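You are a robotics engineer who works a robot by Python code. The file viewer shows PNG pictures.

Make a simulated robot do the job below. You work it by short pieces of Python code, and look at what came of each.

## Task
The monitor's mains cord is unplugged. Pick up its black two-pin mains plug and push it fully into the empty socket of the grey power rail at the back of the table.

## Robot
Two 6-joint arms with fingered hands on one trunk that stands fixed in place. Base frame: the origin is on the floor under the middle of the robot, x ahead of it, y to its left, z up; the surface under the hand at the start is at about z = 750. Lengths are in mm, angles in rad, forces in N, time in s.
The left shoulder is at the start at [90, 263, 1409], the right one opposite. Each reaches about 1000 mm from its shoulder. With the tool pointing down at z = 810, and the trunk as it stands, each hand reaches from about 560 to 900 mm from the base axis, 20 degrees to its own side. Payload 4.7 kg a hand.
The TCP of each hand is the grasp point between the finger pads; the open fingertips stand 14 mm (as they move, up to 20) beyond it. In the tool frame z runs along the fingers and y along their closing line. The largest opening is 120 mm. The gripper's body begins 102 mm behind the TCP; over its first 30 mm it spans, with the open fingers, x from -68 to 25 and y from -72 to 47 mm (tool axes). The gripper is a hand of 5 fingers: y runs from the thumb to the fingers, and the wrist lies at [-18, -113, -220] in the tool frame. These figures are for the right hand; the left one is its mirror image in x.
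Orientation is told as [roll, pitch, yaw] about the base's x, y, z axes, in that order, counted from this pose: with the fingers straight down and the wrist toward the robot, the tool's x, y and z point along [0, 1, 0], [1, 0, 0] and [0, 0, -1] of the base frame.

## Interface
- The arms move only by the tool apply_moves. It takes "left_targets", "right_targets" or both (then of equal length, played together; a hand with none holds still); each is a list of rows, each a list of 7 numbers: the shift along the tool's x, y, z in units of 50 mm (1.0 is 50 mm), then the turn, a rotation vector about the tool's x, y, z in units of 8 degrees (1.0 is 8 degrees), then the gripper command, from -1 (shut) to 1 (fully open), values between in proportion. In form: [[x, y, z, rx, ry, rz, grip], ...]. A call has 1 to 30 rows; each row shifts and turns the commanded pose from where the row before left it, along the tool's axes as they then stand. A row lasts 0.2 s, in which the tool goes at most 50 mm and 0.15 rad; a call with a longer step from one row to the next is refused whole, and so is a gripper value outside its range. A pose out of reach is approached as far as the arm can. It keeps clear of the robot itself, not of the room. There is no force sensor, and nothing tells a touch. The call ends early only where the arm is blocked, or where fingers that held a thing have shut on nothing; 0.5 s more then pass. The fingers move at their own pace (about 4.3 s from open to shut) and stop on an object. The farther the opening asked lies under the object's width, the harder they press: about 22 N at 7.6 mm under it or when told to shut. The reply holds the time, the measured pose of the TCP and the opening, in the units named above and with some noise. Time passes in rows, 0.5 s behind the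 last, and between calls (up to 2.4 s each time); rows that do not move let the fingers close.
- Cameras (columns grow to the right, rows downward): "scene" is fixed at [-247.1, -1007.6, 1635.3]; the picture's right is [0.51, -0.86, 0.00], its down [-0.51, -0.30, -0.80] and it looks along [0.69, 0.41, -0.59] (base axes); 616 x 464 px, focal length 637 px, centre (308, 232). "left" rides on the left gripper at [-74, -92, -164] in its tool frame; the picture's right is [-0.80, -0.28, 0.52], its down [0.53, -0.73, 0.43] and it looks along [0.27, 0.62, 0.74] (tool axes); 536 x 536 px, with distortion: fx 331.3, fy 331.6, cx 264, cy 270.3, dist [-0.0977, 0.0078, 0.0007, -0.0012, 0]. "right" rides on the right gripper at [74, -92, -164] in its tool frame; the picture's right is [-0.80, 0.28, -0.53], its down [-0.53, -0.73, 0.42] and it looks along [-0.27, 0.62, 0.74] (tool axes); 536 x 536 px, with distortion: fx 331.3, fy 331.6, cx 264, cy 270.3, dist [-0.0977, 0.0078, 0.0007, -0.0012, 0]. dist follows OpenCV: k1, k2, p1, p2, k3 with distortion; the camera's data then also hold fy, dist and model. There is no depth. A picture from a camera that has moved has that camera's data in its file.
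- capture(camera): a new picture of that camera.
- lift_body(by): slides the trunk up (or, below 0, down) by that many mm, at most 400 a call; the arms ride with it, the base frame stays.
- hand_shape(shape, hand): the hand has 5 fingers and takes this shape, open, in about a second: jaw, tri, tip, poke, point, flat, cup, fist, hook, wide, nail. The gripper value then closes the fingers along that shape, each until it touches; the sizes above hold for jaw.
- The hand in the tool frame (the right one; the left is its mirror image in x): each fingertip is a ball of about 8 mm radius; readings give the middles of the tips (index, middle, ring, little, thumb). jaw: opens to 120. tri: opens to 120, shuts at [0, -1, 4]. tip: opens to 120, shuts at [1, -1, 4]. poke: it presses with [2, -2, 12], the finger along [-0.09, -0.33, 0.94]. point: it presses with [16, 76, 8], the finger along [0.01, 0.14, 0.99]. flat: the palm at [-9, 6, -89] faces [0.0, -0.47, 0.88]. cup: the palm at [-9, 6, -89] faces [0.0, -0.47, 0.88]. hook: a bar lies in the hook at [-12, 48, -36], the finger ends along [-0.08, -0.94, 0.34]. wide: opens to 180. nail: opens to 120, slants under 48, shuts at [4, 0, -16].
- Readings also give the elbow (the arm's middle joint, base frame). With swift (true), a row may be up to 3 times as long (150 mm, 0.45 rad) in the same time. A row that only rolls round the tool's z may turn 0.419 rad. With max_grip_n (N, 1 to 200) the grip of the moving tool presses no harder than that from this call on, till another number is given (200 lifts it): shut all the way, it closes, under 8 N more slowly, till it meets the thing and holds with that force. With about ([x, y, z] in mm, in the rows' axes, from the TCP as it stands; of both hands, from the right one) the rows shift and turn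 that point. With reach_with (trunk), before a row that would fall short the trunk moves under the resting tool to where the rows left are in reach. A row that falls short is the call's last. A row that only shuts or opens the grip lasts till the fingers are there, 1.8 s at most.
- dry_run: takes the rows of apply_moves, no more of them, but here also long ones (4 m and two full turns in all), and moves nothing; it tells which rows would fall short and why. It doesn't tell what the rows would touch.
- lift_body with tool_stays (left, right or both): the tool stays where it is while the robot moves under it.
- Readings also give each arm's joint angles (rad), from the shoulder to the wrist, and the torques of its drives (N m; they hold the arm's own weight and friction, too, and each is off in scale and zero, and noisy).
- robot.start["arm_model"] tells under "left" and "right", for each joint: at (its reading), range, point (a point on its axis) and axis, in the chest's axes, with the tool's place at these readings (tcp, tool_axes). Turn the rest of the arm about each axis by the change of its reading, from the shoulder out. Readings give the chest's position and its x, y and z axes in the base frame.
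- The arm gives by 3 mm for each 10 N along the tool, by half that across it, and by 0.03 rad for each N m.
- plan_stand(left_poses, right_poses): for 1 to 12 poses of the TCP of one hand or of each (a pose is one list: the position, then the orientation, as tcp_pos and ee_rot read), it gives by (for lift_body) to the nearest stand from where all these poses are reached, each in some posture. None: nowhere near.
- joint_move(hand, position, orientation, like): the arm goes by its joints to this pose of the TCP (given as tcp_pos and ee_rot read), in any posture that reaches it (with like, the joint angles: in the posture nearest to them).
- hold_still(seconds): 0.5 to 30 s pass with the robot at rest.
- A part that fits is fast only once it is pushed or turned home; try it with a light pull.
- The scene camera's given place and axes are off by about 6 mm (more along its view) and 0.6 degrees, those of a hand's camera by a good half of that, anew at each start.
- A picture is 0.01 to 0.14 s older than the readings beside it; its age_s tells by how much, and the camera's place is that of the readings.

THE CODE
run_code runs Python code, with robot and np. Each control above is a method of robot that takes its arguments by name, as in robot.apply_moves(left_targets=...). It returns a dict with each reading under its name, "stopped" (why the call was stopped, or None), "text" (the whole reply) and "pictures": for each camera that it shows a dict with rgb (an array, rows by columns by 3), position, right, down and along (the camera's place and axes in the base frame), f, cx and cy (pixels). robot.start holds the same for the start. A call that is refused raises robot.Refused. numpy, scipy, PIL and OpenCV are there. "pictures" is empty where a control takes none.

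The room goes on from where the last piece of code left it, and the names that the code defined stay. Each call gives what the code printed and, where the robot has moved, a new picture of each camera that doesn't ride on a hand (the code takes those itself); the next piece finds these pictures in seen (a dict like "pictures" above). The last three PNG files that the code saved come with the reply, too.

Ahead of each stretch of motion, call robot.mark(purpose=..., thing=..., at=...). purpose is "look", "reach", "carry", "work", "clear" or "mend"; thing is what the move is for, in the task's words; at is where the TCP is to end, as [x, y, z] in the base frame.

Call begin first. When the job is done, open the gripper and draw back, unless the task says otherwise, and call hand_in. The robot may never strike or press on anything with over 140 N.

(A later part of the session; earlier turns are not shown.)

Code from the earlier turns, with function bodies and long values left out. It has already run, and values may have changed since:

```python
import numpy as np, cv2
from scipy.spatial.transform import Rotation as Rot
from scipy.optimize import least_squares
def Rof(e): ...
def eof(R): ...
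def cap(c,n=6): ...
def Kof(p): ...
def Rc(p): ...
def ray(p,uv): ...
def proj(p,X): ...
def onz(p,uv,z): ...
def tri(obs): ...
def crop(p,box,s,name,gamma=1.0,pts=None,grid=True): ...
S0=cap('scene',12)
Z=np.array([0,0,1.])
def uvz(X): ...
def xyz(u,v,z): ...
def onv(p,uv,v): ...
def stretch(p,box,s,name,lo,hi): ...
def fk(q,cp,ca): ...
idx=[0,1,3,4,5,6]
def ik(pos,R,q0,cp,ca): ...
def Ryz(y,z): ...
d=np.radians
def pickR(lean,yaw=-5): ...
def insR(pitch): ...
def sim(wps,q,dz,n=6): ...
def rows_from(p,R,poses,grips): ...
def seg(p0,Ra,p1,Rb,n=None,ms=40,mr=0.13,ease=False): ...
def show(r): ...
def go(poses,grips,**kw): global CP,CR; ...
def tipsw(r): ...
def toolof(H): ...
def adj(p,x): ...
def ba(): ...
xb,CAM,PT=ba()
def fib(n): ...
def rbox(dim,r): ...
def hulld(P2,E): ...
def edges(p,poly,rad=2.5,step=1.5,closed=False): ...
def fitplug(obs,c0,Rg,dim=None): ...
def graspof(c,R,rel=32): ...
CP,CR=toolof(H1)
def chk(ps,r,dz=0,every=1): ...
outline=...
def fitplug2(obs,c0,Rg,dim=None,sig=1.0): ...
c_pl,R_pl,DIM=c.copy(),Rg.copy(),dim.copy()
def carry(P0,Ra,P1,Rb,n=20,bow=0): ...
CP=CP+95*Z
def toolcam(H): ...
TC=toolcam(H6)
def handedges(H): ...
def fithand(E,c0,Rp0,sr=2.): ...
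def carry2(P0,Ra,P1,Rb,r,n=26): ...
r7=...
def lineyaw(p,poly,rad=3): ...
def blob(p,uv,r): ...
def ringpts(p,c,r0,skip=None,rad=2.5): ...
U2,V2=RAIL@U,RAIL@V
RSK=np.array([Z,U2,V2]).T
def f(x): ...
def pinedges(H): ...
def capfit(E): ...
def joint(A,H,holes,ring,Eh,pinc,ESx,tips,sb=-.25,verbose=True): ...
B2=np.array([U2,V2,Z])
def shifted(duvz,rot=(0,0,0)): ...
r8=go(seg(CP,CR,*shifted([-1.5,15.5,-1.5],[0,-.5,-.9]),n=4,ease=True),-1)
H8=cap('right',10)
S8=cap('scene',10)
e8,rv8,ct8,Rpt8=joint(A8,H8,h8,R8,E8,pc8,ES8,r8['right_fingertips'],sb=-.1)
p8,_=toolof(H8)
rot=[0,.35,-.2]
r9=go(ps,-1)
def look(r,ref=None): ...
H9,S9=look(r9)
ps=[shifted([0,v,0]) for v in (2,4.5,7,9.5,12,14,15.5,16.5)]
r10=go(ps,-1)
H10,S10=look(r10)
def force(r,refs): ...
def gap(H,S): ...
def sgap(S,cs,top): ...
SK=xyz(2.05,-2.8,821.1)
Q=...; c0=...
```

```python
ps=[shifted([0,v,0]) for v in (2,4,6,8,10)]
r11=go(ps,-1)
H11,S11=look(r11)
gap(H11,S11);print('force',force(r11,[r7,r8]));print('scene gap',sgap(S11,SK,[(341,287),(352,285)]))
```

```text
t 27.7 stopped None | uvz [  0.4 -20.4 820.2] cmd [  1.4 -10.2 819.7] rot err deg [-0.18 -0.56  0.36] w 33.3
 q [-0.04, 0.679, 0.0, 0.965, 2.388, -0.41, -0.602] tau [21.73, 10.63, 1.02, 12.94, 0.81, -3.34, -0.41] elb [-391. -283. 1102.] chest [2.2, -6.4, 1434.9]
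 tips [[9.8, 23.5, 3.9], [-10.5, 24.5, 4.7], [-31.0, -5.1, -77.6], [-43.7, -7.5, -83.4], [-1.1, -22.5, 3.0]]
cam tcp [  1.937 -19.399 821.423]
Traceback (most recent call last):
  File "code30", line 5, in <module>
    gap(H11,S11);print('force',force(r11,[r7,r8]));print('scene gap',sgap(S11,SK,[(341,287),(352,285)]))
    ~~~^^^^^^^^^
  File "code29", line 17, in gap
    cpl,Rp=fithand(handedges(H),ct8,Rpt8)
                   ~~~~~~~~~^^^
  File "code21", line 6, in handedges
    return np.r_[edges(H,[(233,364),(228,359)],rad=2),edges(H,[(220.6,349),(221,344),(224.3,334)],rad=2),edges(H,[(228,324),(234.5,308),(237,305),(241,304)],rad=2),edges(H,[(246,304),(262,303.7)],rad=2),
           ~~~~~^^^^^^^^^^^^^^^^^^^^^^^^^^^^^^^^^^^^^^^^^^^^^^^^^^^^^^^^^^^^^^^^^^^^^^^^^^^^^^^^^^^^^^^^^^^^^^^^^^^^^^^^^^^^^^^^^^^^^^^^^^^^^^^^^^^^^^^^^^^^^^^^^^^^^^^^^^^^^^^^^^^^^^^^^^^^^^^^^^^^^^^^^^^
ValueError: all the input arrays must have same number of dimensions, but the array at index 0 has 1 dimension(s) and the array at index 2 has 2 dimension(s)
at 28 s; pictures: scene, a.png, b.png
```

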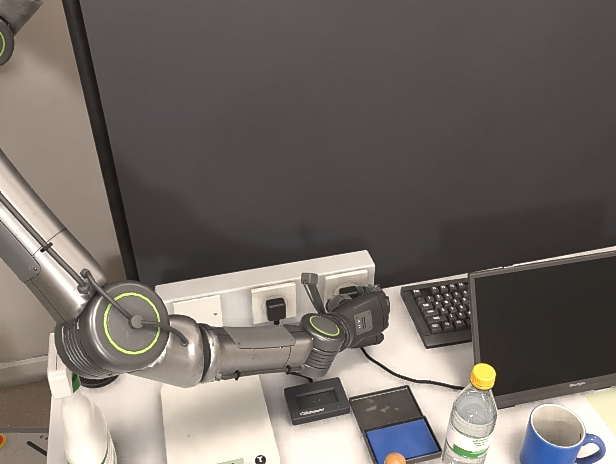

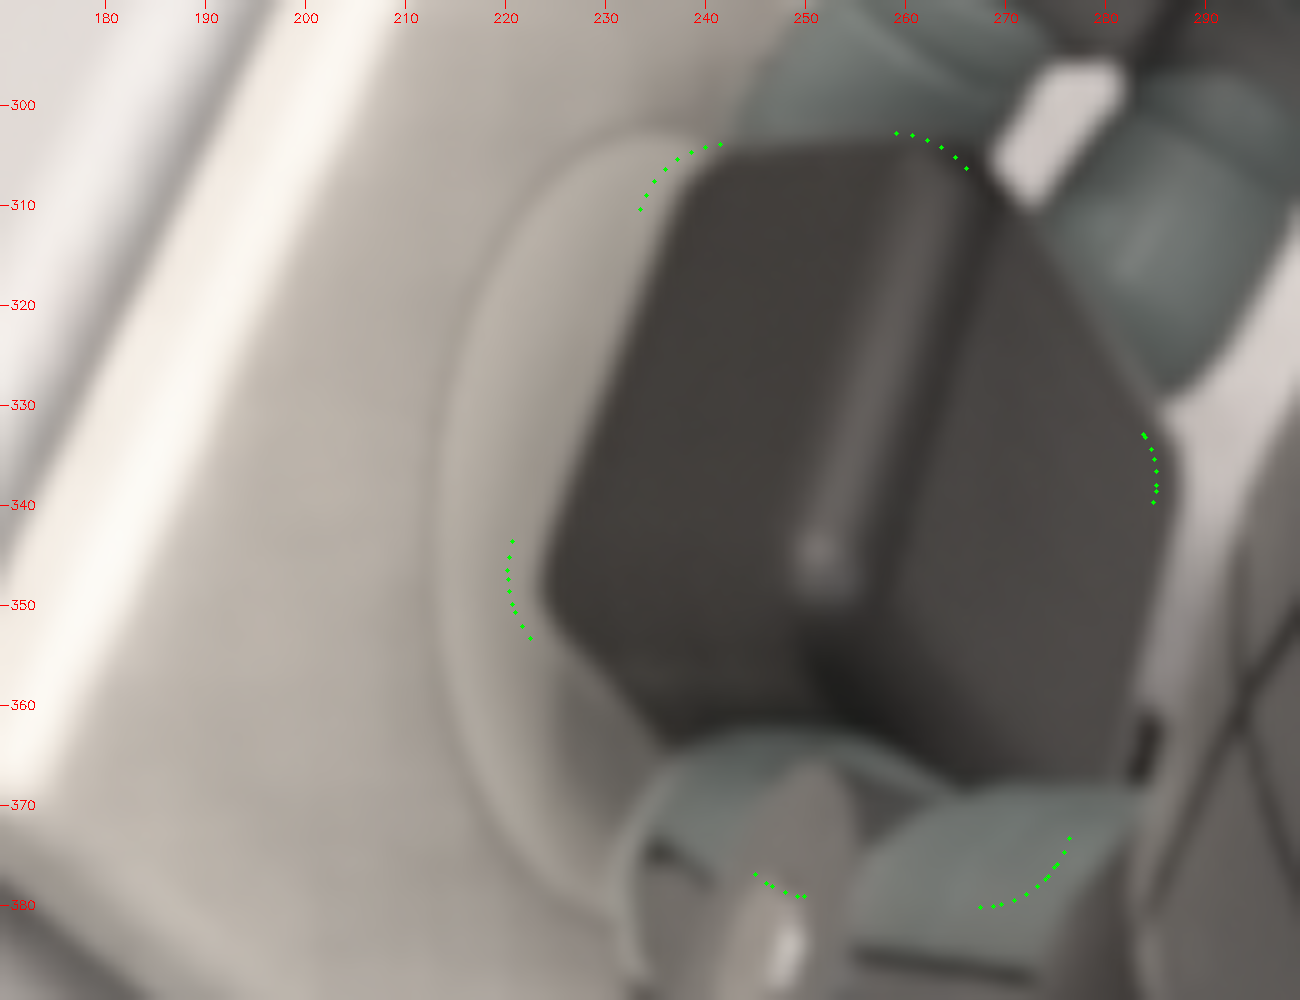

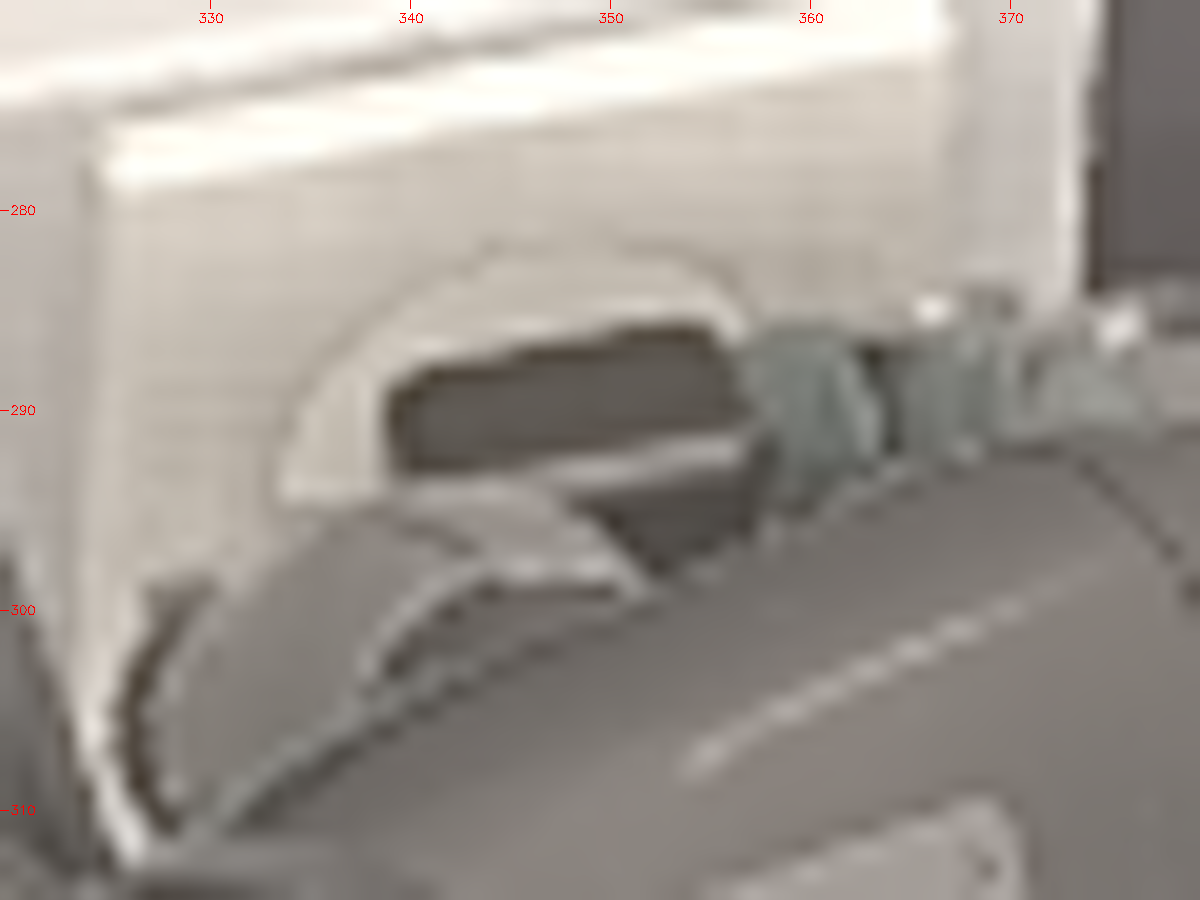

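```python
def autoedges(H,c,R,mask,rad=2.5):
    P2=outline(TC,c,R)
    a=np.cross(np.r_[P2[1]-P2[0],0],np.r_[P2[len(P2)//2]-P2[0],0])[2]
    if a<0:P2=P2[::-1]
    E=edges(H,P2,rad=rad,closed=True);return E[[mask(q) for q in E]]
cg=ct8-2.5*Rpt8[:,2]
E11=autoedges(H11,cg,Rpt8,lambda q:q[1]<358)
ct11,Rpt11=fithand(E11,cg,Rpt8)
print('tips in plug frame (w,s,p)\n',(np.array(r11['right_fingertips'])-ct11)@Rpt11,'\nbefore\n',(np.array(r8['right_fingertips'])-ct8)@Rpt8)
print('force',force(r11,[r7,r8]));print('scene gap',sgap(S11,SK,[(341,287.5),(352,285.5)]),sgap(S9,SK,[(343,291.5),(354,289.3)]),sgap(S8,SK,[(344,295.3),(356,293)]))
crop(H11,(0,0,536,536),2,'a.png',0.8)
crop(S11,(270,230,616,464),4,'b.png',0.7)
```

```text
dc [-0.205  0.27   1.209] drot [0.58  0.154 0.672] rms 0.3455891697978566
tips in plug frame (w,s,p)
 [[  7.219  23.918   5.385]
 [-10.43   24.733  -4.694]
 [ 15.354  -7.957 -84.295]
 [  7.612 -10.693 -95.839]
 [ -2.005 -22.197   0.493]] 
before
 [[  5.998  25.576   5.547]
 [-11.389  25.315  -7.211]
 [ 14.404  -6.632 -85.999]
 [  6.663  -9.342 -97.549]
 [ -0.745 -23.105  -0.401]]
force [ 1.31  21.978 -3.533]
scene gap 4.027706942179915 14.610733604587804 -31.04809153333544
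at 28 s; pictures: a.png, b.png
```

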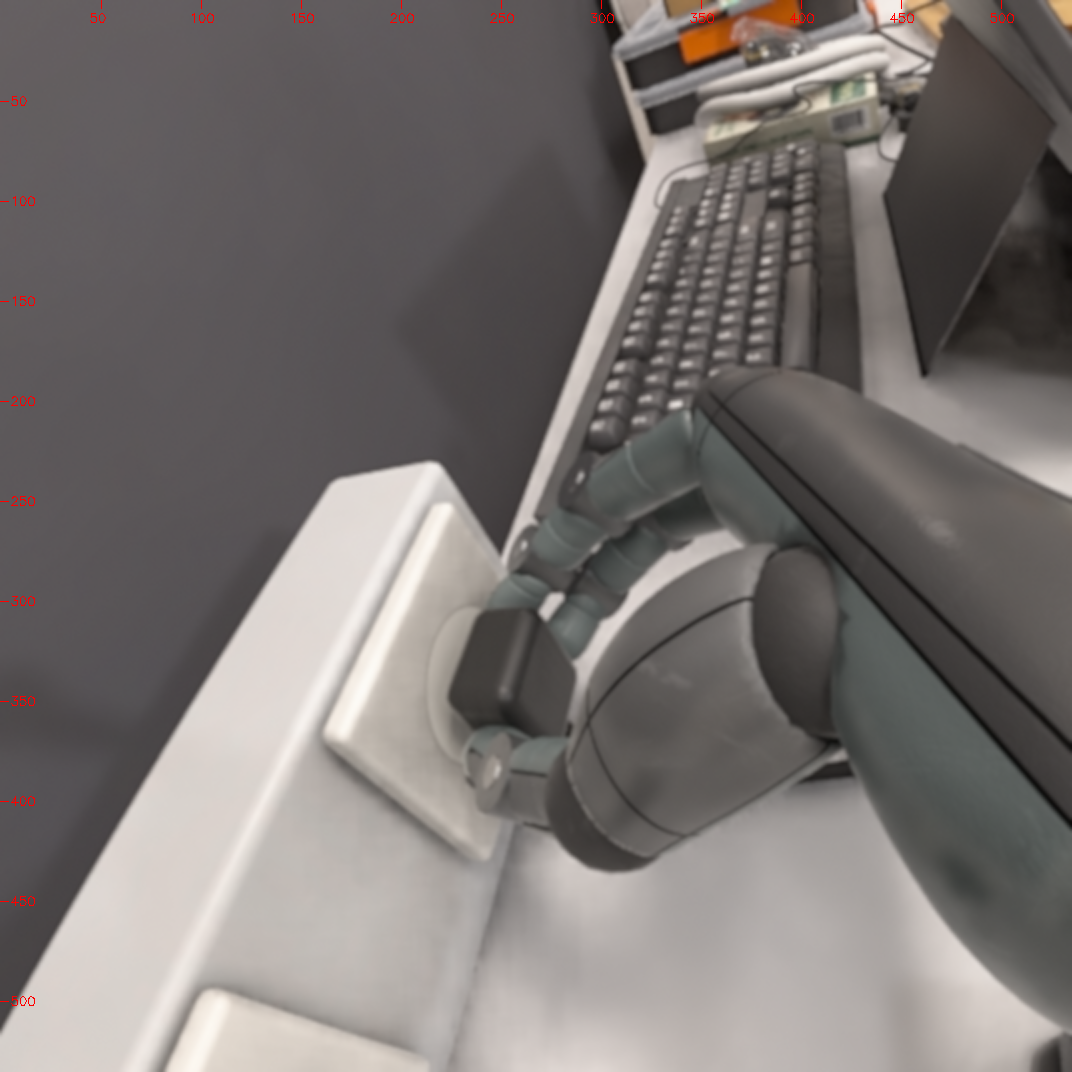

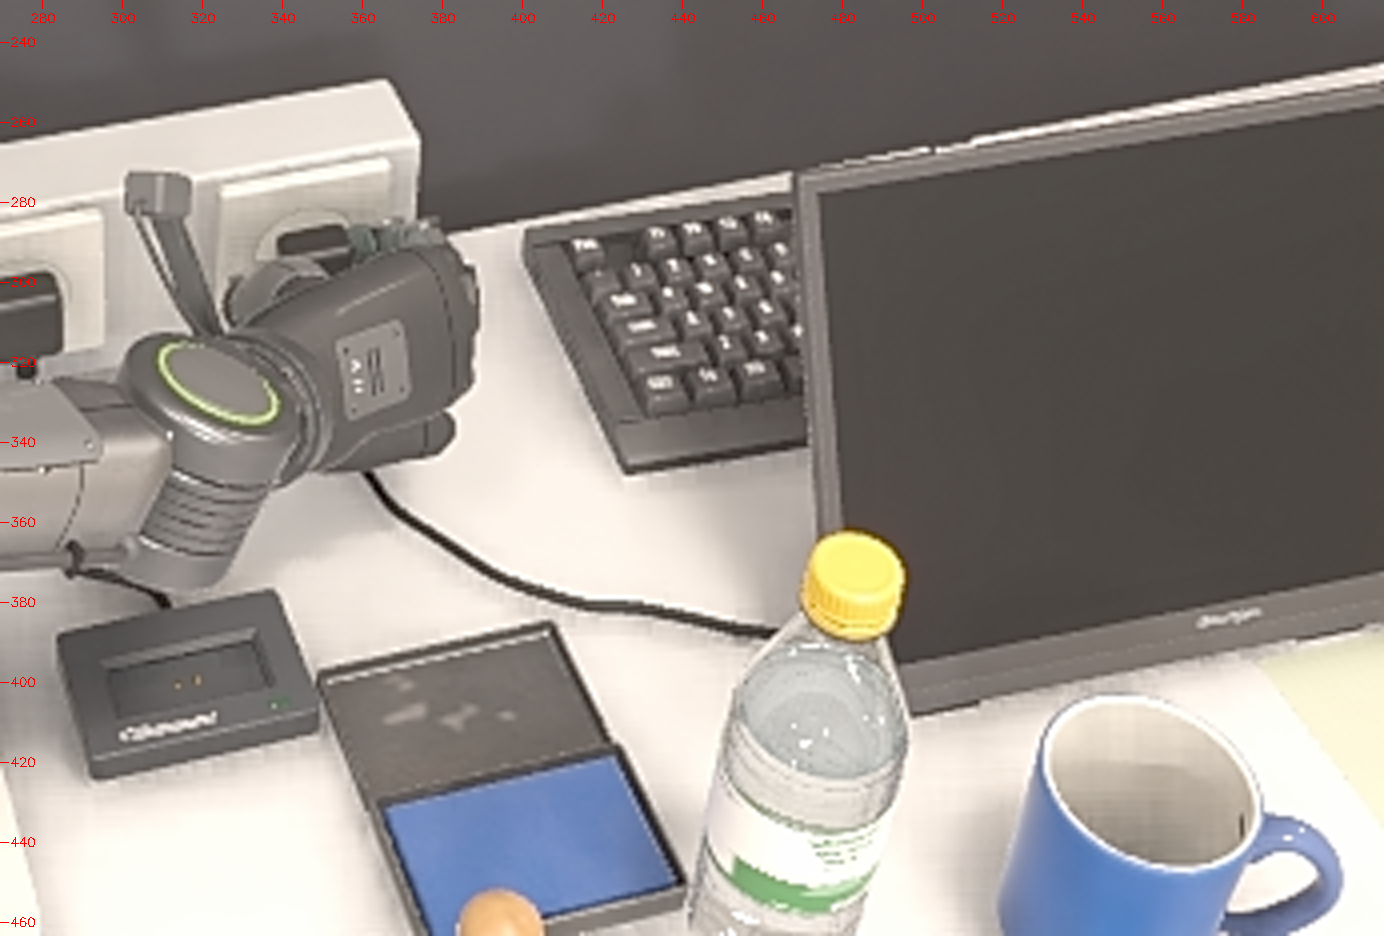

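```python
plc=CP-26.5*V2+CR@ct8+V2*(14.6-4.0)     # plug centre in commanded coordinates
Rn=Rot.from_rotvec(U2*d(11.8)).as_matrix()@CR
print('pitch',np.degrees(np.arcsin(-Rn[2,2])))
Pn=plc-4.2*V2-Rn@np.array([-.3,ct8[1],4.5]);print(uvz(plc),uvz(Pn))
un=[(CP-v*V2,CR) for v in (5,10,13.5)]
ps=un+[un[-1]]+seg(*un[-1],Pn,Rn,n=4,ease=True)
if chk(ps,r9):
    robot.mark(purpose='work',thing='shift the grip back on the plug to push it fully home',at=[float(x) for x in Pn+2.5*V2])
    r12=go(ps,[-1,-1,-1]+[-.28]*5)
    H12,S12=look(r12)
    print('scene gap',sgap(S12,SK,[(341,287.5),(352,285.5)]),force(r12,[r7,r8]))
```

```text
pitch 20.004985748214022
[  0.826 -22.238 819.785] [  1.275 -30.582 821.604]
0 [  1. -15. 820.] [-0.02  0.67  0.    0.92  2.42 -0.44 -0.64] 0.0 elb [-386. -272. 1099.] wr [-119. -208.  920.]
1 [  1. -20. 820.] [-0.02  0.68  0.    0.91  2.44 -0.45 -0.65] 0.0 elb [-385. -274. 1100.] wr [-119. -213.  920.]
2 [  1. -24. 820.] [-0.02  0.68  0.    0.91  2.45 -0.46 -0.66] 0.0 elb [-385. -276. 1101.] wr [-119. -217.  920.]
3 [  1. -24. 820.] [-0.02  0.68  0.    0.91  2.45 -0.46 -0.66] 0.0 elb [-385. -276. 1101.] wr [-119. -217.  920.]
4 [  1. -25. 820.] [-0.01  0.68  0.    0.86  2.54 -0.51 -0.73] 0.0 elb [-383. -271. 1100.] wr [-119. -222.  912.]
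5 [  1. -27. 821.] [ 0.02  0.67  0.    0.77  2.64 -0.6  -0.81] 0.0 elb [-378. -262. 1099.] wr [-119. -229.  901.]
6 [  1. -29. 821.] [ 0.05  0.66  0.    0.67  2.72 -0.69 -0.86] 0.0 elb [-371. -250. 1098.] wr [-119. -236.  889.]
7 [  1. -31. 822.] [ 0.07  0.65  0.    0.59  2.76 -0.77 -0.89] 0.0 elb [-364. -240. 1098.] wr [-119. -240.  880.]
t 30.7 stopped None | uvz [  2.5 -27.7 823.3] cmd [  1.3 -30.6 821.6] rot err deg [ 0.21 -0.09 -0.11] w 43.2
 q [0.047, 0.654, 0.0, 0.658, 2.759, -0.737, -0.881] tau [11.65, 19.27, 1.11, 4.28, 0.84, -1.08, -0.49] elb [-371. -250. 1100.] chest [4.5, -4.0, 1434.2]
 tips [[10.7, 30.4, 5.1], [-10.1, 30.3, 4.7], [-28.9, -8.1, -65.8], [-42.7, -9.8, -73.7], [-0.5, -31.0, 3.8]]
cam tcp [  1.343 -27.694 821.803]
scene gap 3.77304988096627 [-0.733  0.952  0.958]
at 31 s; pictures: scene, a.png, b.png
```

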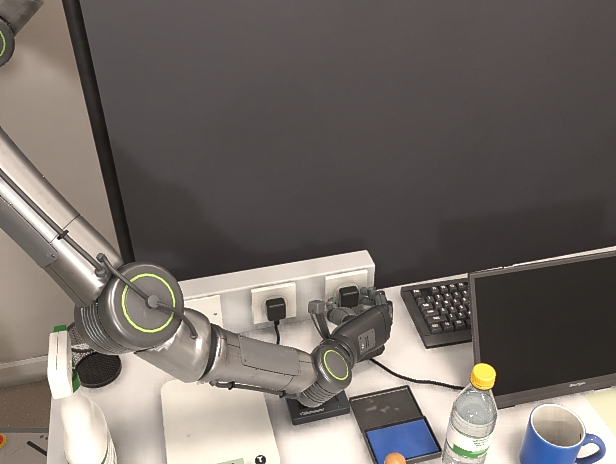

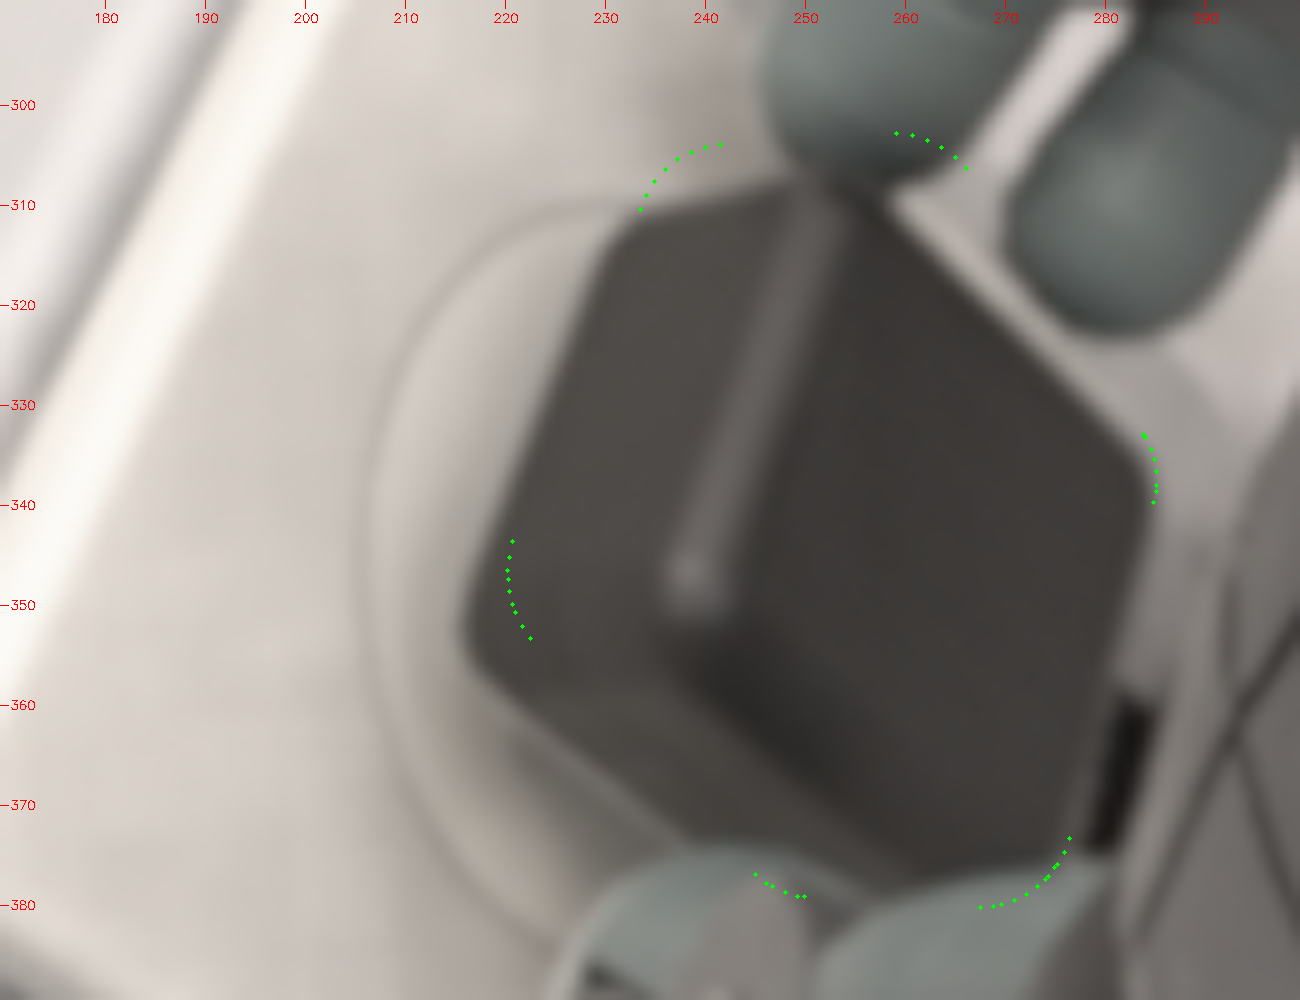

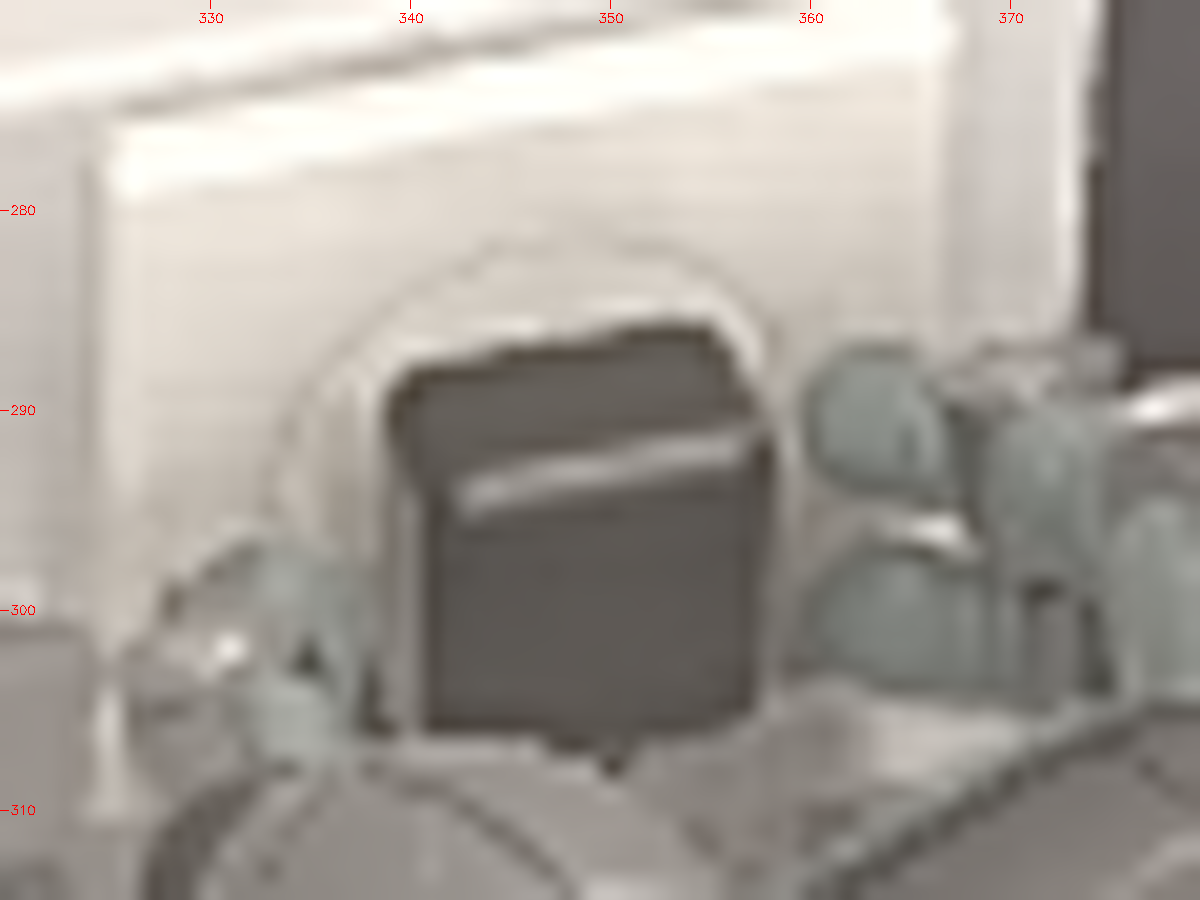

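```python
p12,R12=toolof(H12)
cg=CR.T@(plc-CP);Rpg=R12.T@RSK
for _ in range(2):
    E12=autoedges(H12,cg,Rpg,lambda q:q[1]<372 and not(q[0]>270 and q[1]>356) and not(246<q[0]<259 and q[1]<315))
    cg,Rq=fithand(E12,cg,Rpg,sr=1.)
tp=(np.array(r12['right_fingertips'])-cg)@Rq;print(tp)
if -3<tp[0,2]<1.6:
    robot.mark(purpose='work',thing='push the plug fully into the socket',at=[float(x) for x in p12+4*V2])
    ps=[(CP,CR)]*3+[(CP+v*V2,CR) for v in (2,4.5,7,9.5,12,14,16)]
    r13=go(ps,[-.4,-.5,-1]+[-1]*7)
    H13,S13=look(r13)
    print('scene gap',sgap(S13,SK,[(341,286.5),(352,284.5)]),force(r13,[r12]))
```

```text
dc [-0.801  0.66   1.285] drot [-0.021 -0.633  0.225] rms 0.237077049860035
dc [-0.044  0.077  0.135] drot [-0.063 -0.723  0.175] rms 0.22203859964298614
[[ 11.43   30.349  -1.578]
 [ -8.058  30.139  -8.857]
 [ -2.427  -9.548 -80.909]
 [-12.824 -11.451 -92.91 ]
 [  1.237 -31.119  -5.434]]
t 33.4 stopped None | uvz [  1.5 -25.5 823.3] cmd [  1.4 -14.6 821.6] rot err deg [-0.08 -0.49  0.42] w 33.4
 q [0.038, 0.653, 0.0, 0.696, 2.742, -0.695, -0.86] tau [23.42, 10.76, 1.14, 12.2, 0.21, -3.0, -0.47] elb [-373. -253. 1099.] chest [1.4, -6.1, 1435.1]
 tips [[11.1, 24.6, 3.9], [-9.1, 24.9, 3.0], [-29.9, -5.9, -78.0], [-44.6, -7.0, -84.5], [-0.8, -22.7, 2.9]]
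cam tcp [  0.127 -26.803 823.254]
scene gap 3.5630656220448658 [ 2.211 20.674 -2.015]
at 33 s; pictures: scene, a.png, b.png
```

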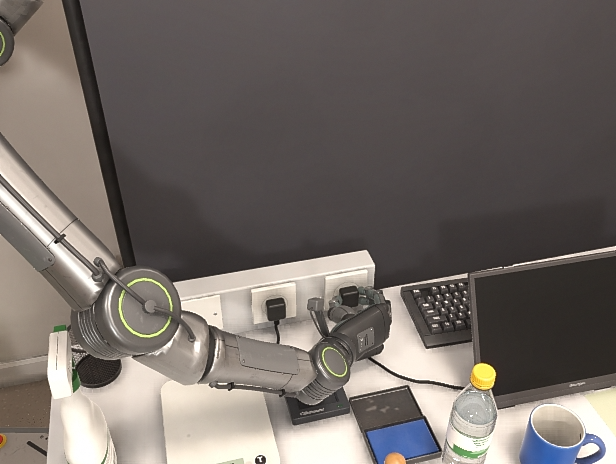

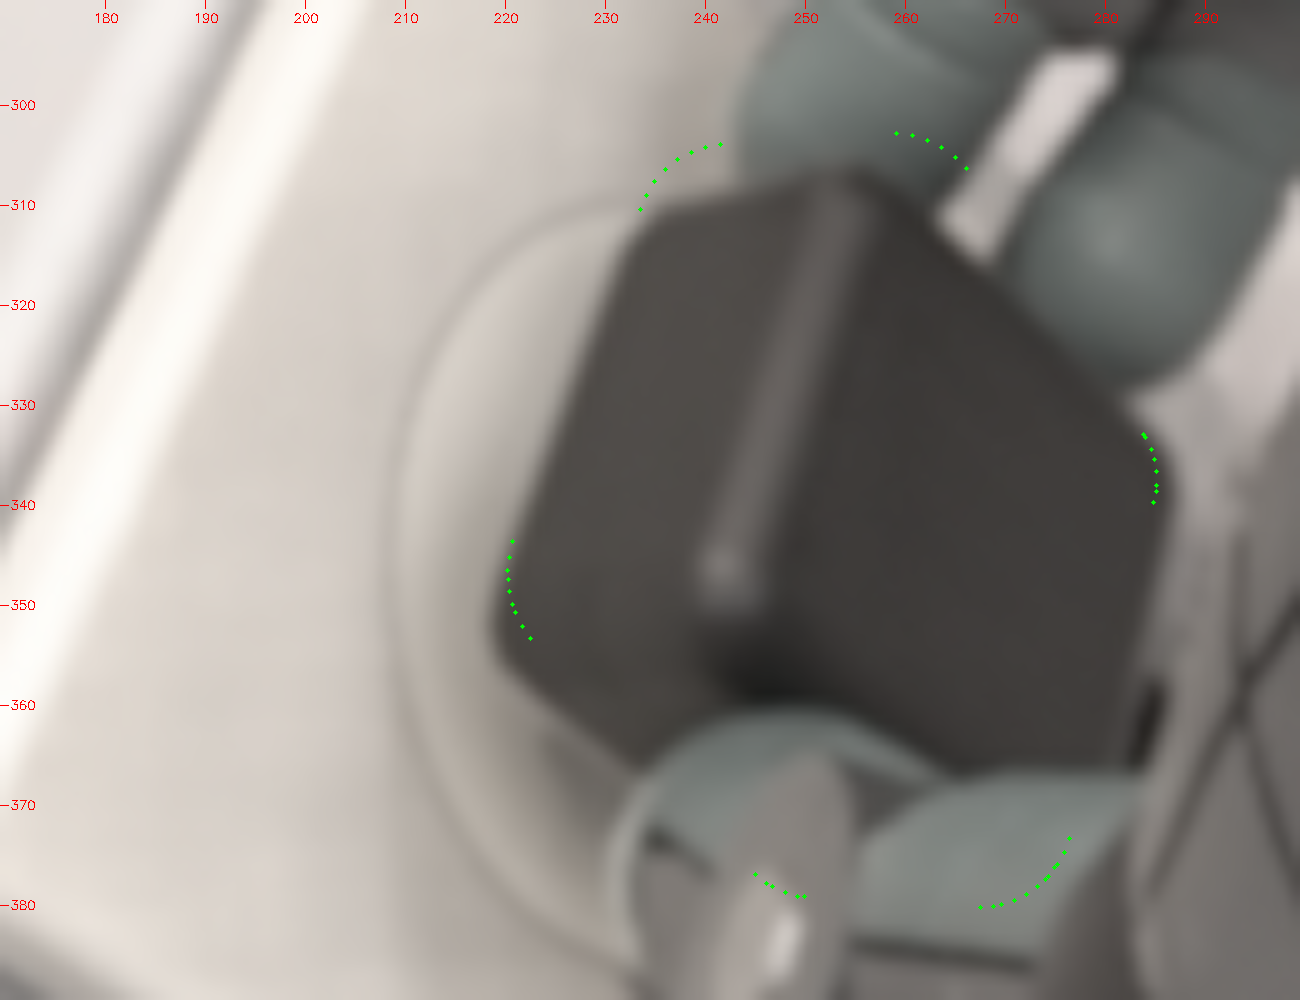

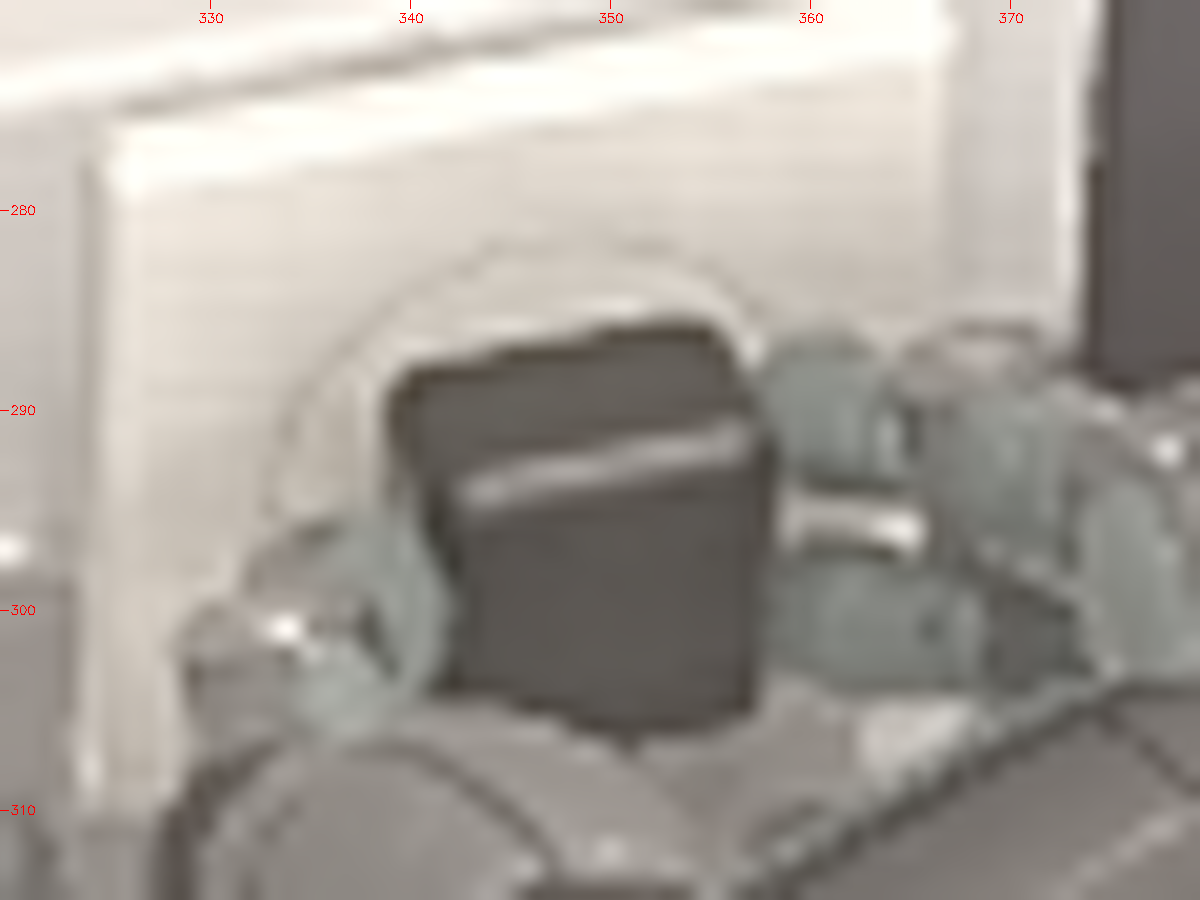

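```python
ps=[(CP+v*V2,CR) for v in (2.5,5,7.5,10,12)]
r14=go(ps,-1)
H14,S14=look(r14)
print('scene gap',sgap(S14,SK,[(341,286.5),(352,284.5)]),force(r14,[r12]))
```

```text
t 34.6 stopped None | uvz [  0.8 -21.1 822.9] cmd [  1.5  -2.6 821.6] rot err deg [-0.15 -0.72  0.57] w 34.6
 q [0.037, 0.646, 0.0, 0.714, 2.733, -0.672, -0.855] tau [28.92, 5.03, 1.2, 15.68, -0.44, -4.16, -0.59] elb [-376. -250. 1098.] chest [0.9, -7.2, 1434.1]
 tips [[11.1, 24.6, 3.9], [-9.1, 24.9, 3.0], [-29.9, -5.9, -78.0], [-44.6, -7.0, -84.5], [-0.3, -22.9, 1.8]]
cam tcp [  1.465 -20.352 822.458]
scene gap -0.0952513997811533 [ 1.906 31.896 -4.35 ]
at 35 s; pictures: scene, a.png, b.png
```

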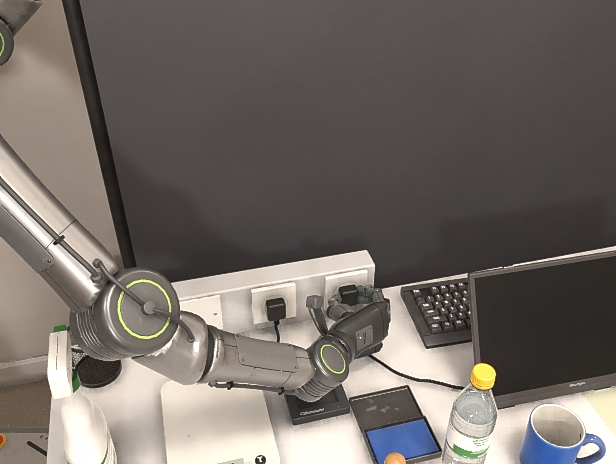

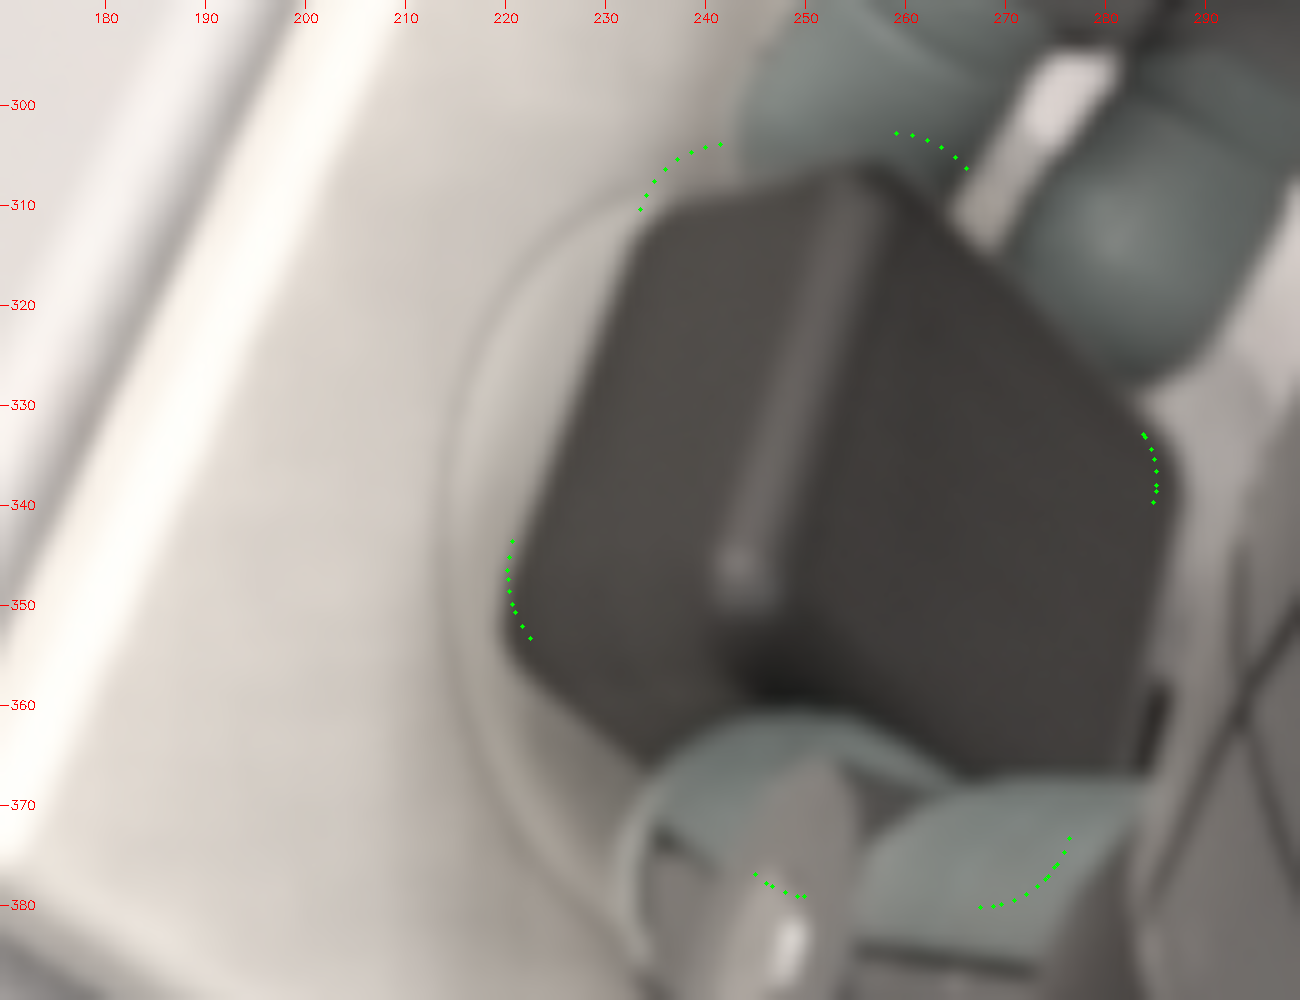

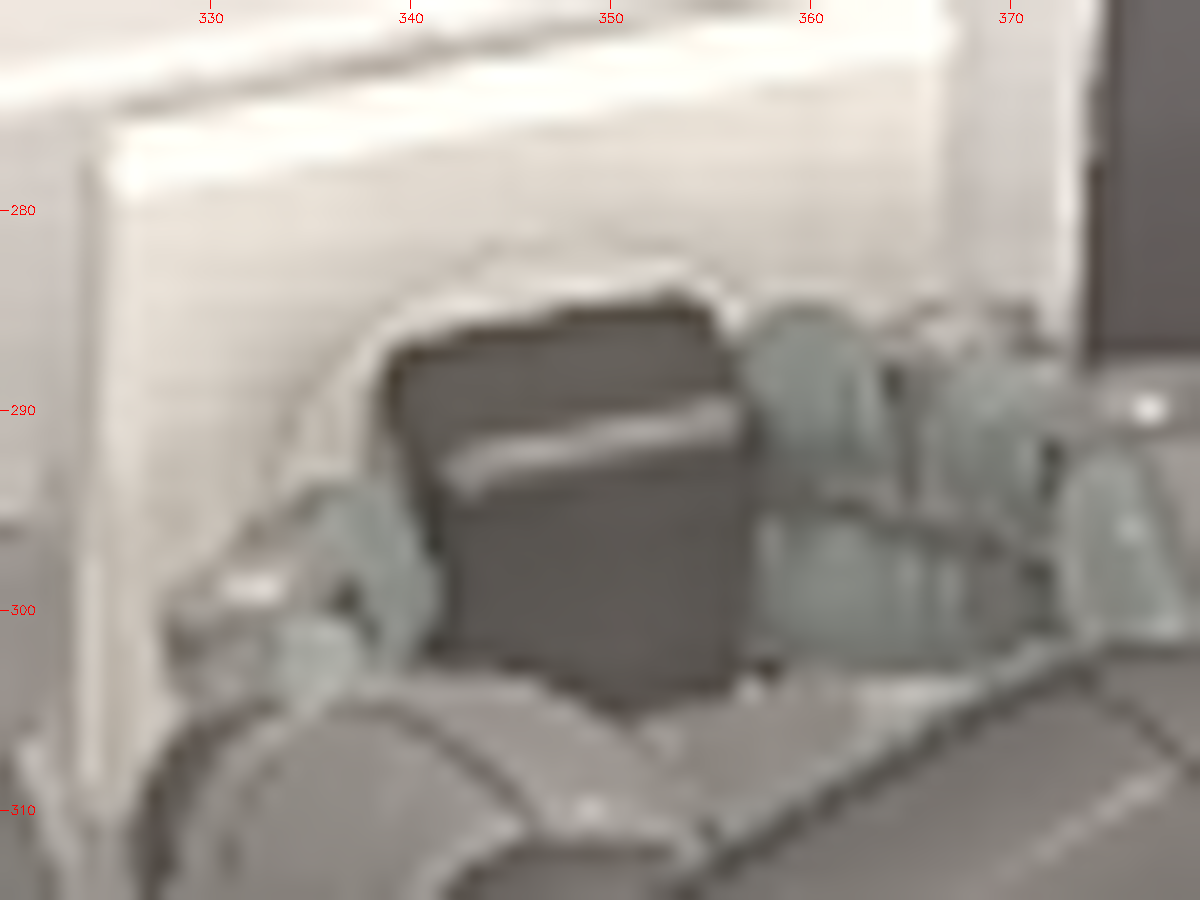

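```python
def hgap(H,cg0):
    A=adj(H,xb[6:12]);pt,Rt=toolof(H);cg=cg0.copy();Rpg=Rt.T@RSK
    for _ in range(3):
        E=autoedges(H,cg,Rpg,lambda q:q[1]<361 and not(q[0]>270 and q[1]>354) and not(246<q[0]<263 and q[1]<315) and not(267<q[0]<283 and q[1]<331),rad=3)
        s=least_squares(lambda x:np.r_[hulld(proj(TC,rbox(DIM[:3],DIM[3])@Rpg.T+x),E)/.6,(x-cg0)/3],cg,loss='soft_l1');cg=s.x
    face=pt+Rt@cg+V2*DIM[2]/2;g=0.;P2=outline(TC,cg,Rpg)
    for rad in (6,3,2):
        Q=ringpts(A,face+g*V2,24.4,lambda q:hulld(P2,q[None])[0]<4 or q[0]>228 or q[1]>365,rad=rad)
        D=np.array([ray(A,q) for q in Q])
        def f(x):
            c=face+x[0]*V2;X=A['position']+D*(((c-A['position'])@V2)/(D@V2))[:,None];return (np.linalg.norm(X-c,axis=1)-24.42)/.3
        g=least_squares(f,[g+.3],loss='soft_l1').x[0]
    return round(g,2),len(Q)
ps=[(CP+v*V2,CR) for v in (2.5,5)]
r15=go(ps,-1)
H15,S15=look(r15)
print('scene gap',sgap(S15,SK,[(341,286.5),(352,284.5)]),force(r15,[r12]))
for H,s_ in((H12,0),(H13,2),(H14,3),(H15,3.5)):
    try: print(hgap(H,cg-s_*Rq[:,2]))
    except Exception as ex: print(ex)
```

```text
t 35.2 stopped None | uvz [  1.4 -19.9 822.7] cmd [  1.5   2.4 821.6] rot err deg [-0.41 -0.61  0.54] w 35.5
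 q [0.037, 0.644, 0.0, 0.719, 2.735, -0.665, -0.857] tau [32.62, 1.57, 1.18, 17.29, -0.51, -4.85, -0.66] elb [-377. -252. 1095.] chest [-0.7, -7.5, 1434.2]
 tips [[11.1, 24.6, 3.9], [-9.1, 24.9, 3.0], [-29.9, -5.9, -78.0], [-44.6, -7.0, -84.5], [-1.8, -22.9, 2.2]]
cam tcp [  1.125 -19.456 821.22 ]
scene gap -0.0952513997811533 [ 2.269 38.227 -5.181]
(np.float64(4.27), 21)
(np.float64(4.22), 21)
(np.float64(0.5), 18)
(np.float64(0.51), 18)
at 35 s; pictures: scene, a.png, b.png
```

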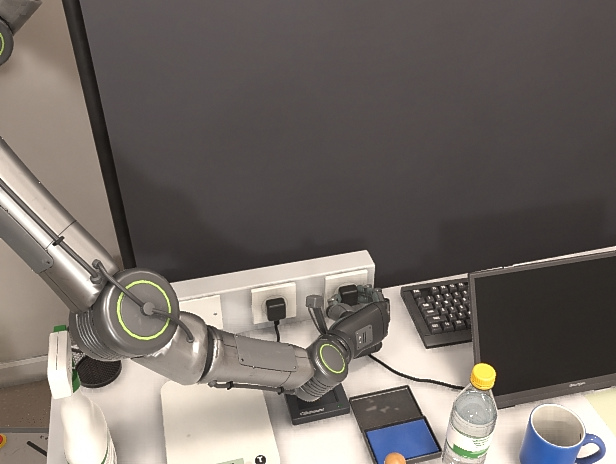

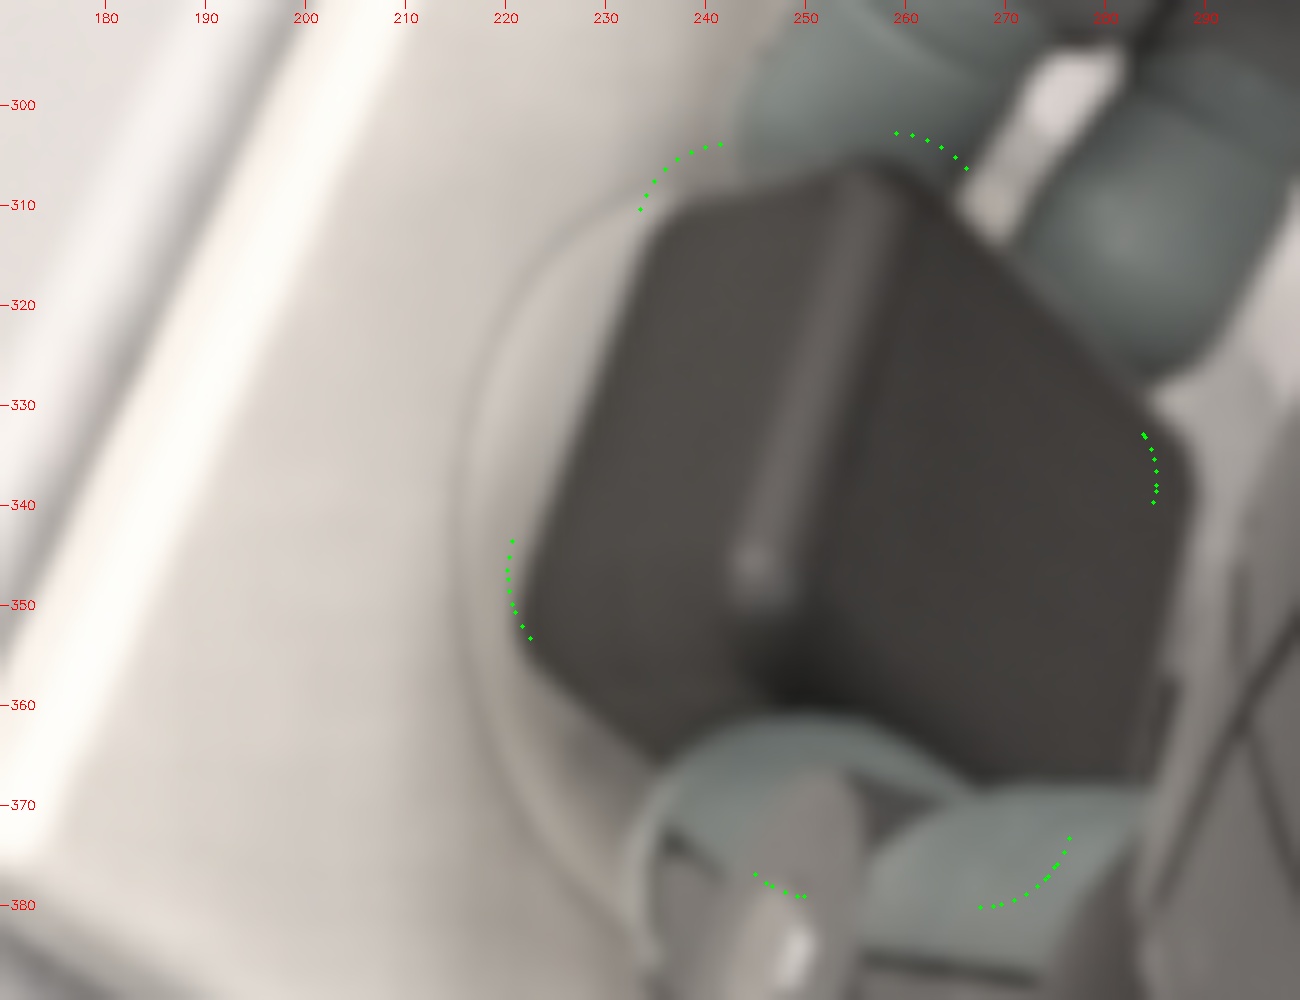

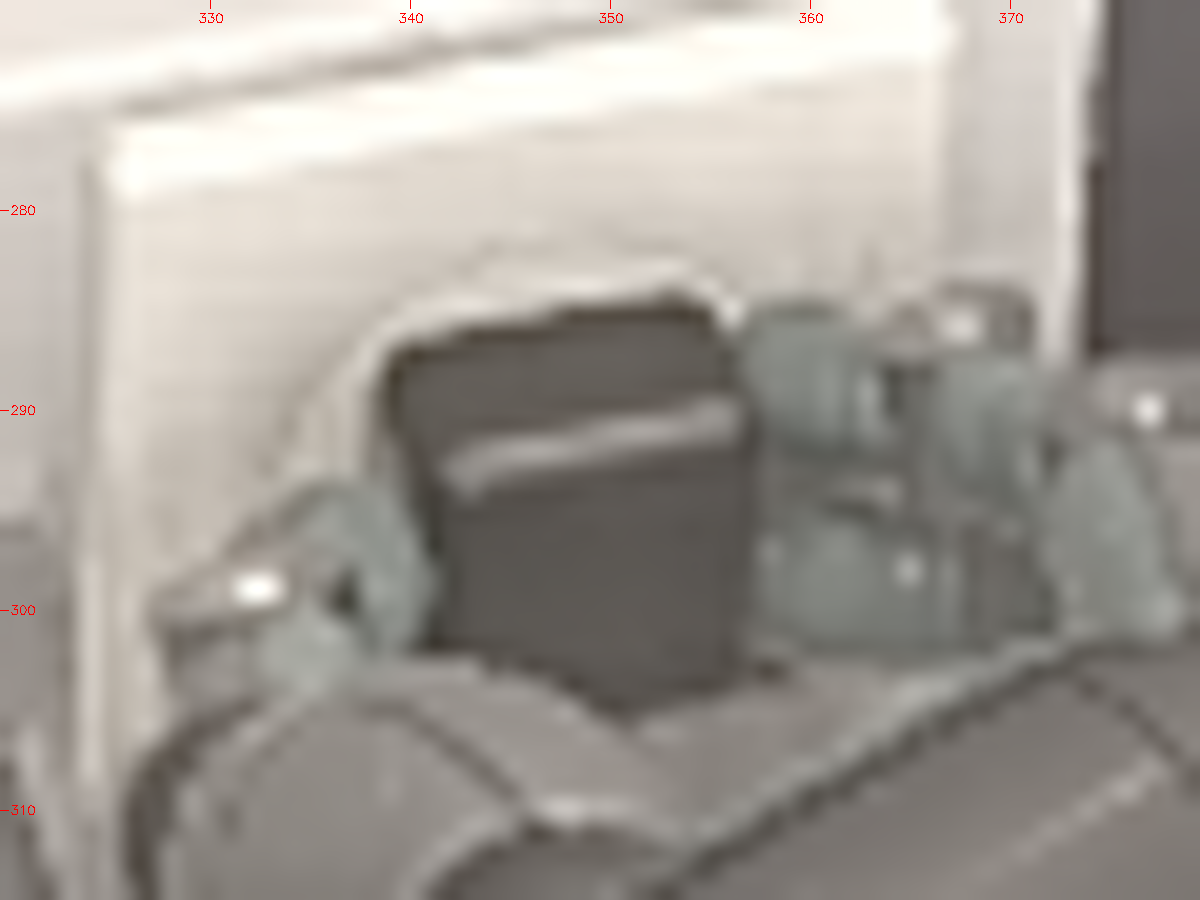

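```python
robot.mark(purpose='work',thing='check the plug with a light pull',at=[float(x) for x in p12+3*V2])
ps=[(CP-v*V2,CR) for v in (6,14,21,26,29.5,31.5)]
r16=go(ps,-1)
H16,S16=look(r16)
print('scene gap',sgap(S16,SK,[(341,286.5),(352,284.5)]),force(r16,[r12]),hgap(H16,cg-1*Rq[:,2]))
```

```text
t 36.7 stopped None | uvz [  2.7 -22.7 821.6] cmd [  1.3 -29.1 821.6] rot err deg [ 0.17  0.13 -0.22] w 33.0
 q [0.047, 0.649, 0.0, 0.661, 2.766, -0.731, -0.887] tau [9.81, 24.44, 1.27, 2.92, 1.72, -0.6, -0.38] elb [-366. -247. 1097.] chest [5.3, -3.1, 1433.8]
 tips [[11.1, 25.4, 5.4], [-9.9, 24.7, 4.0], [-29.9, -5.9, -78.0], [-44.6, -7.0, -84.5], [-0.3, -23.0, 2.9]]
cam tcp [  1.716 -23.135 822.296]
scene gap -0.11858857691364778 [ 1.423 -6.911  3.66 ] (np.float64(0.49), 19)
at 37 s; pictures: scene, a.png, b.png
```

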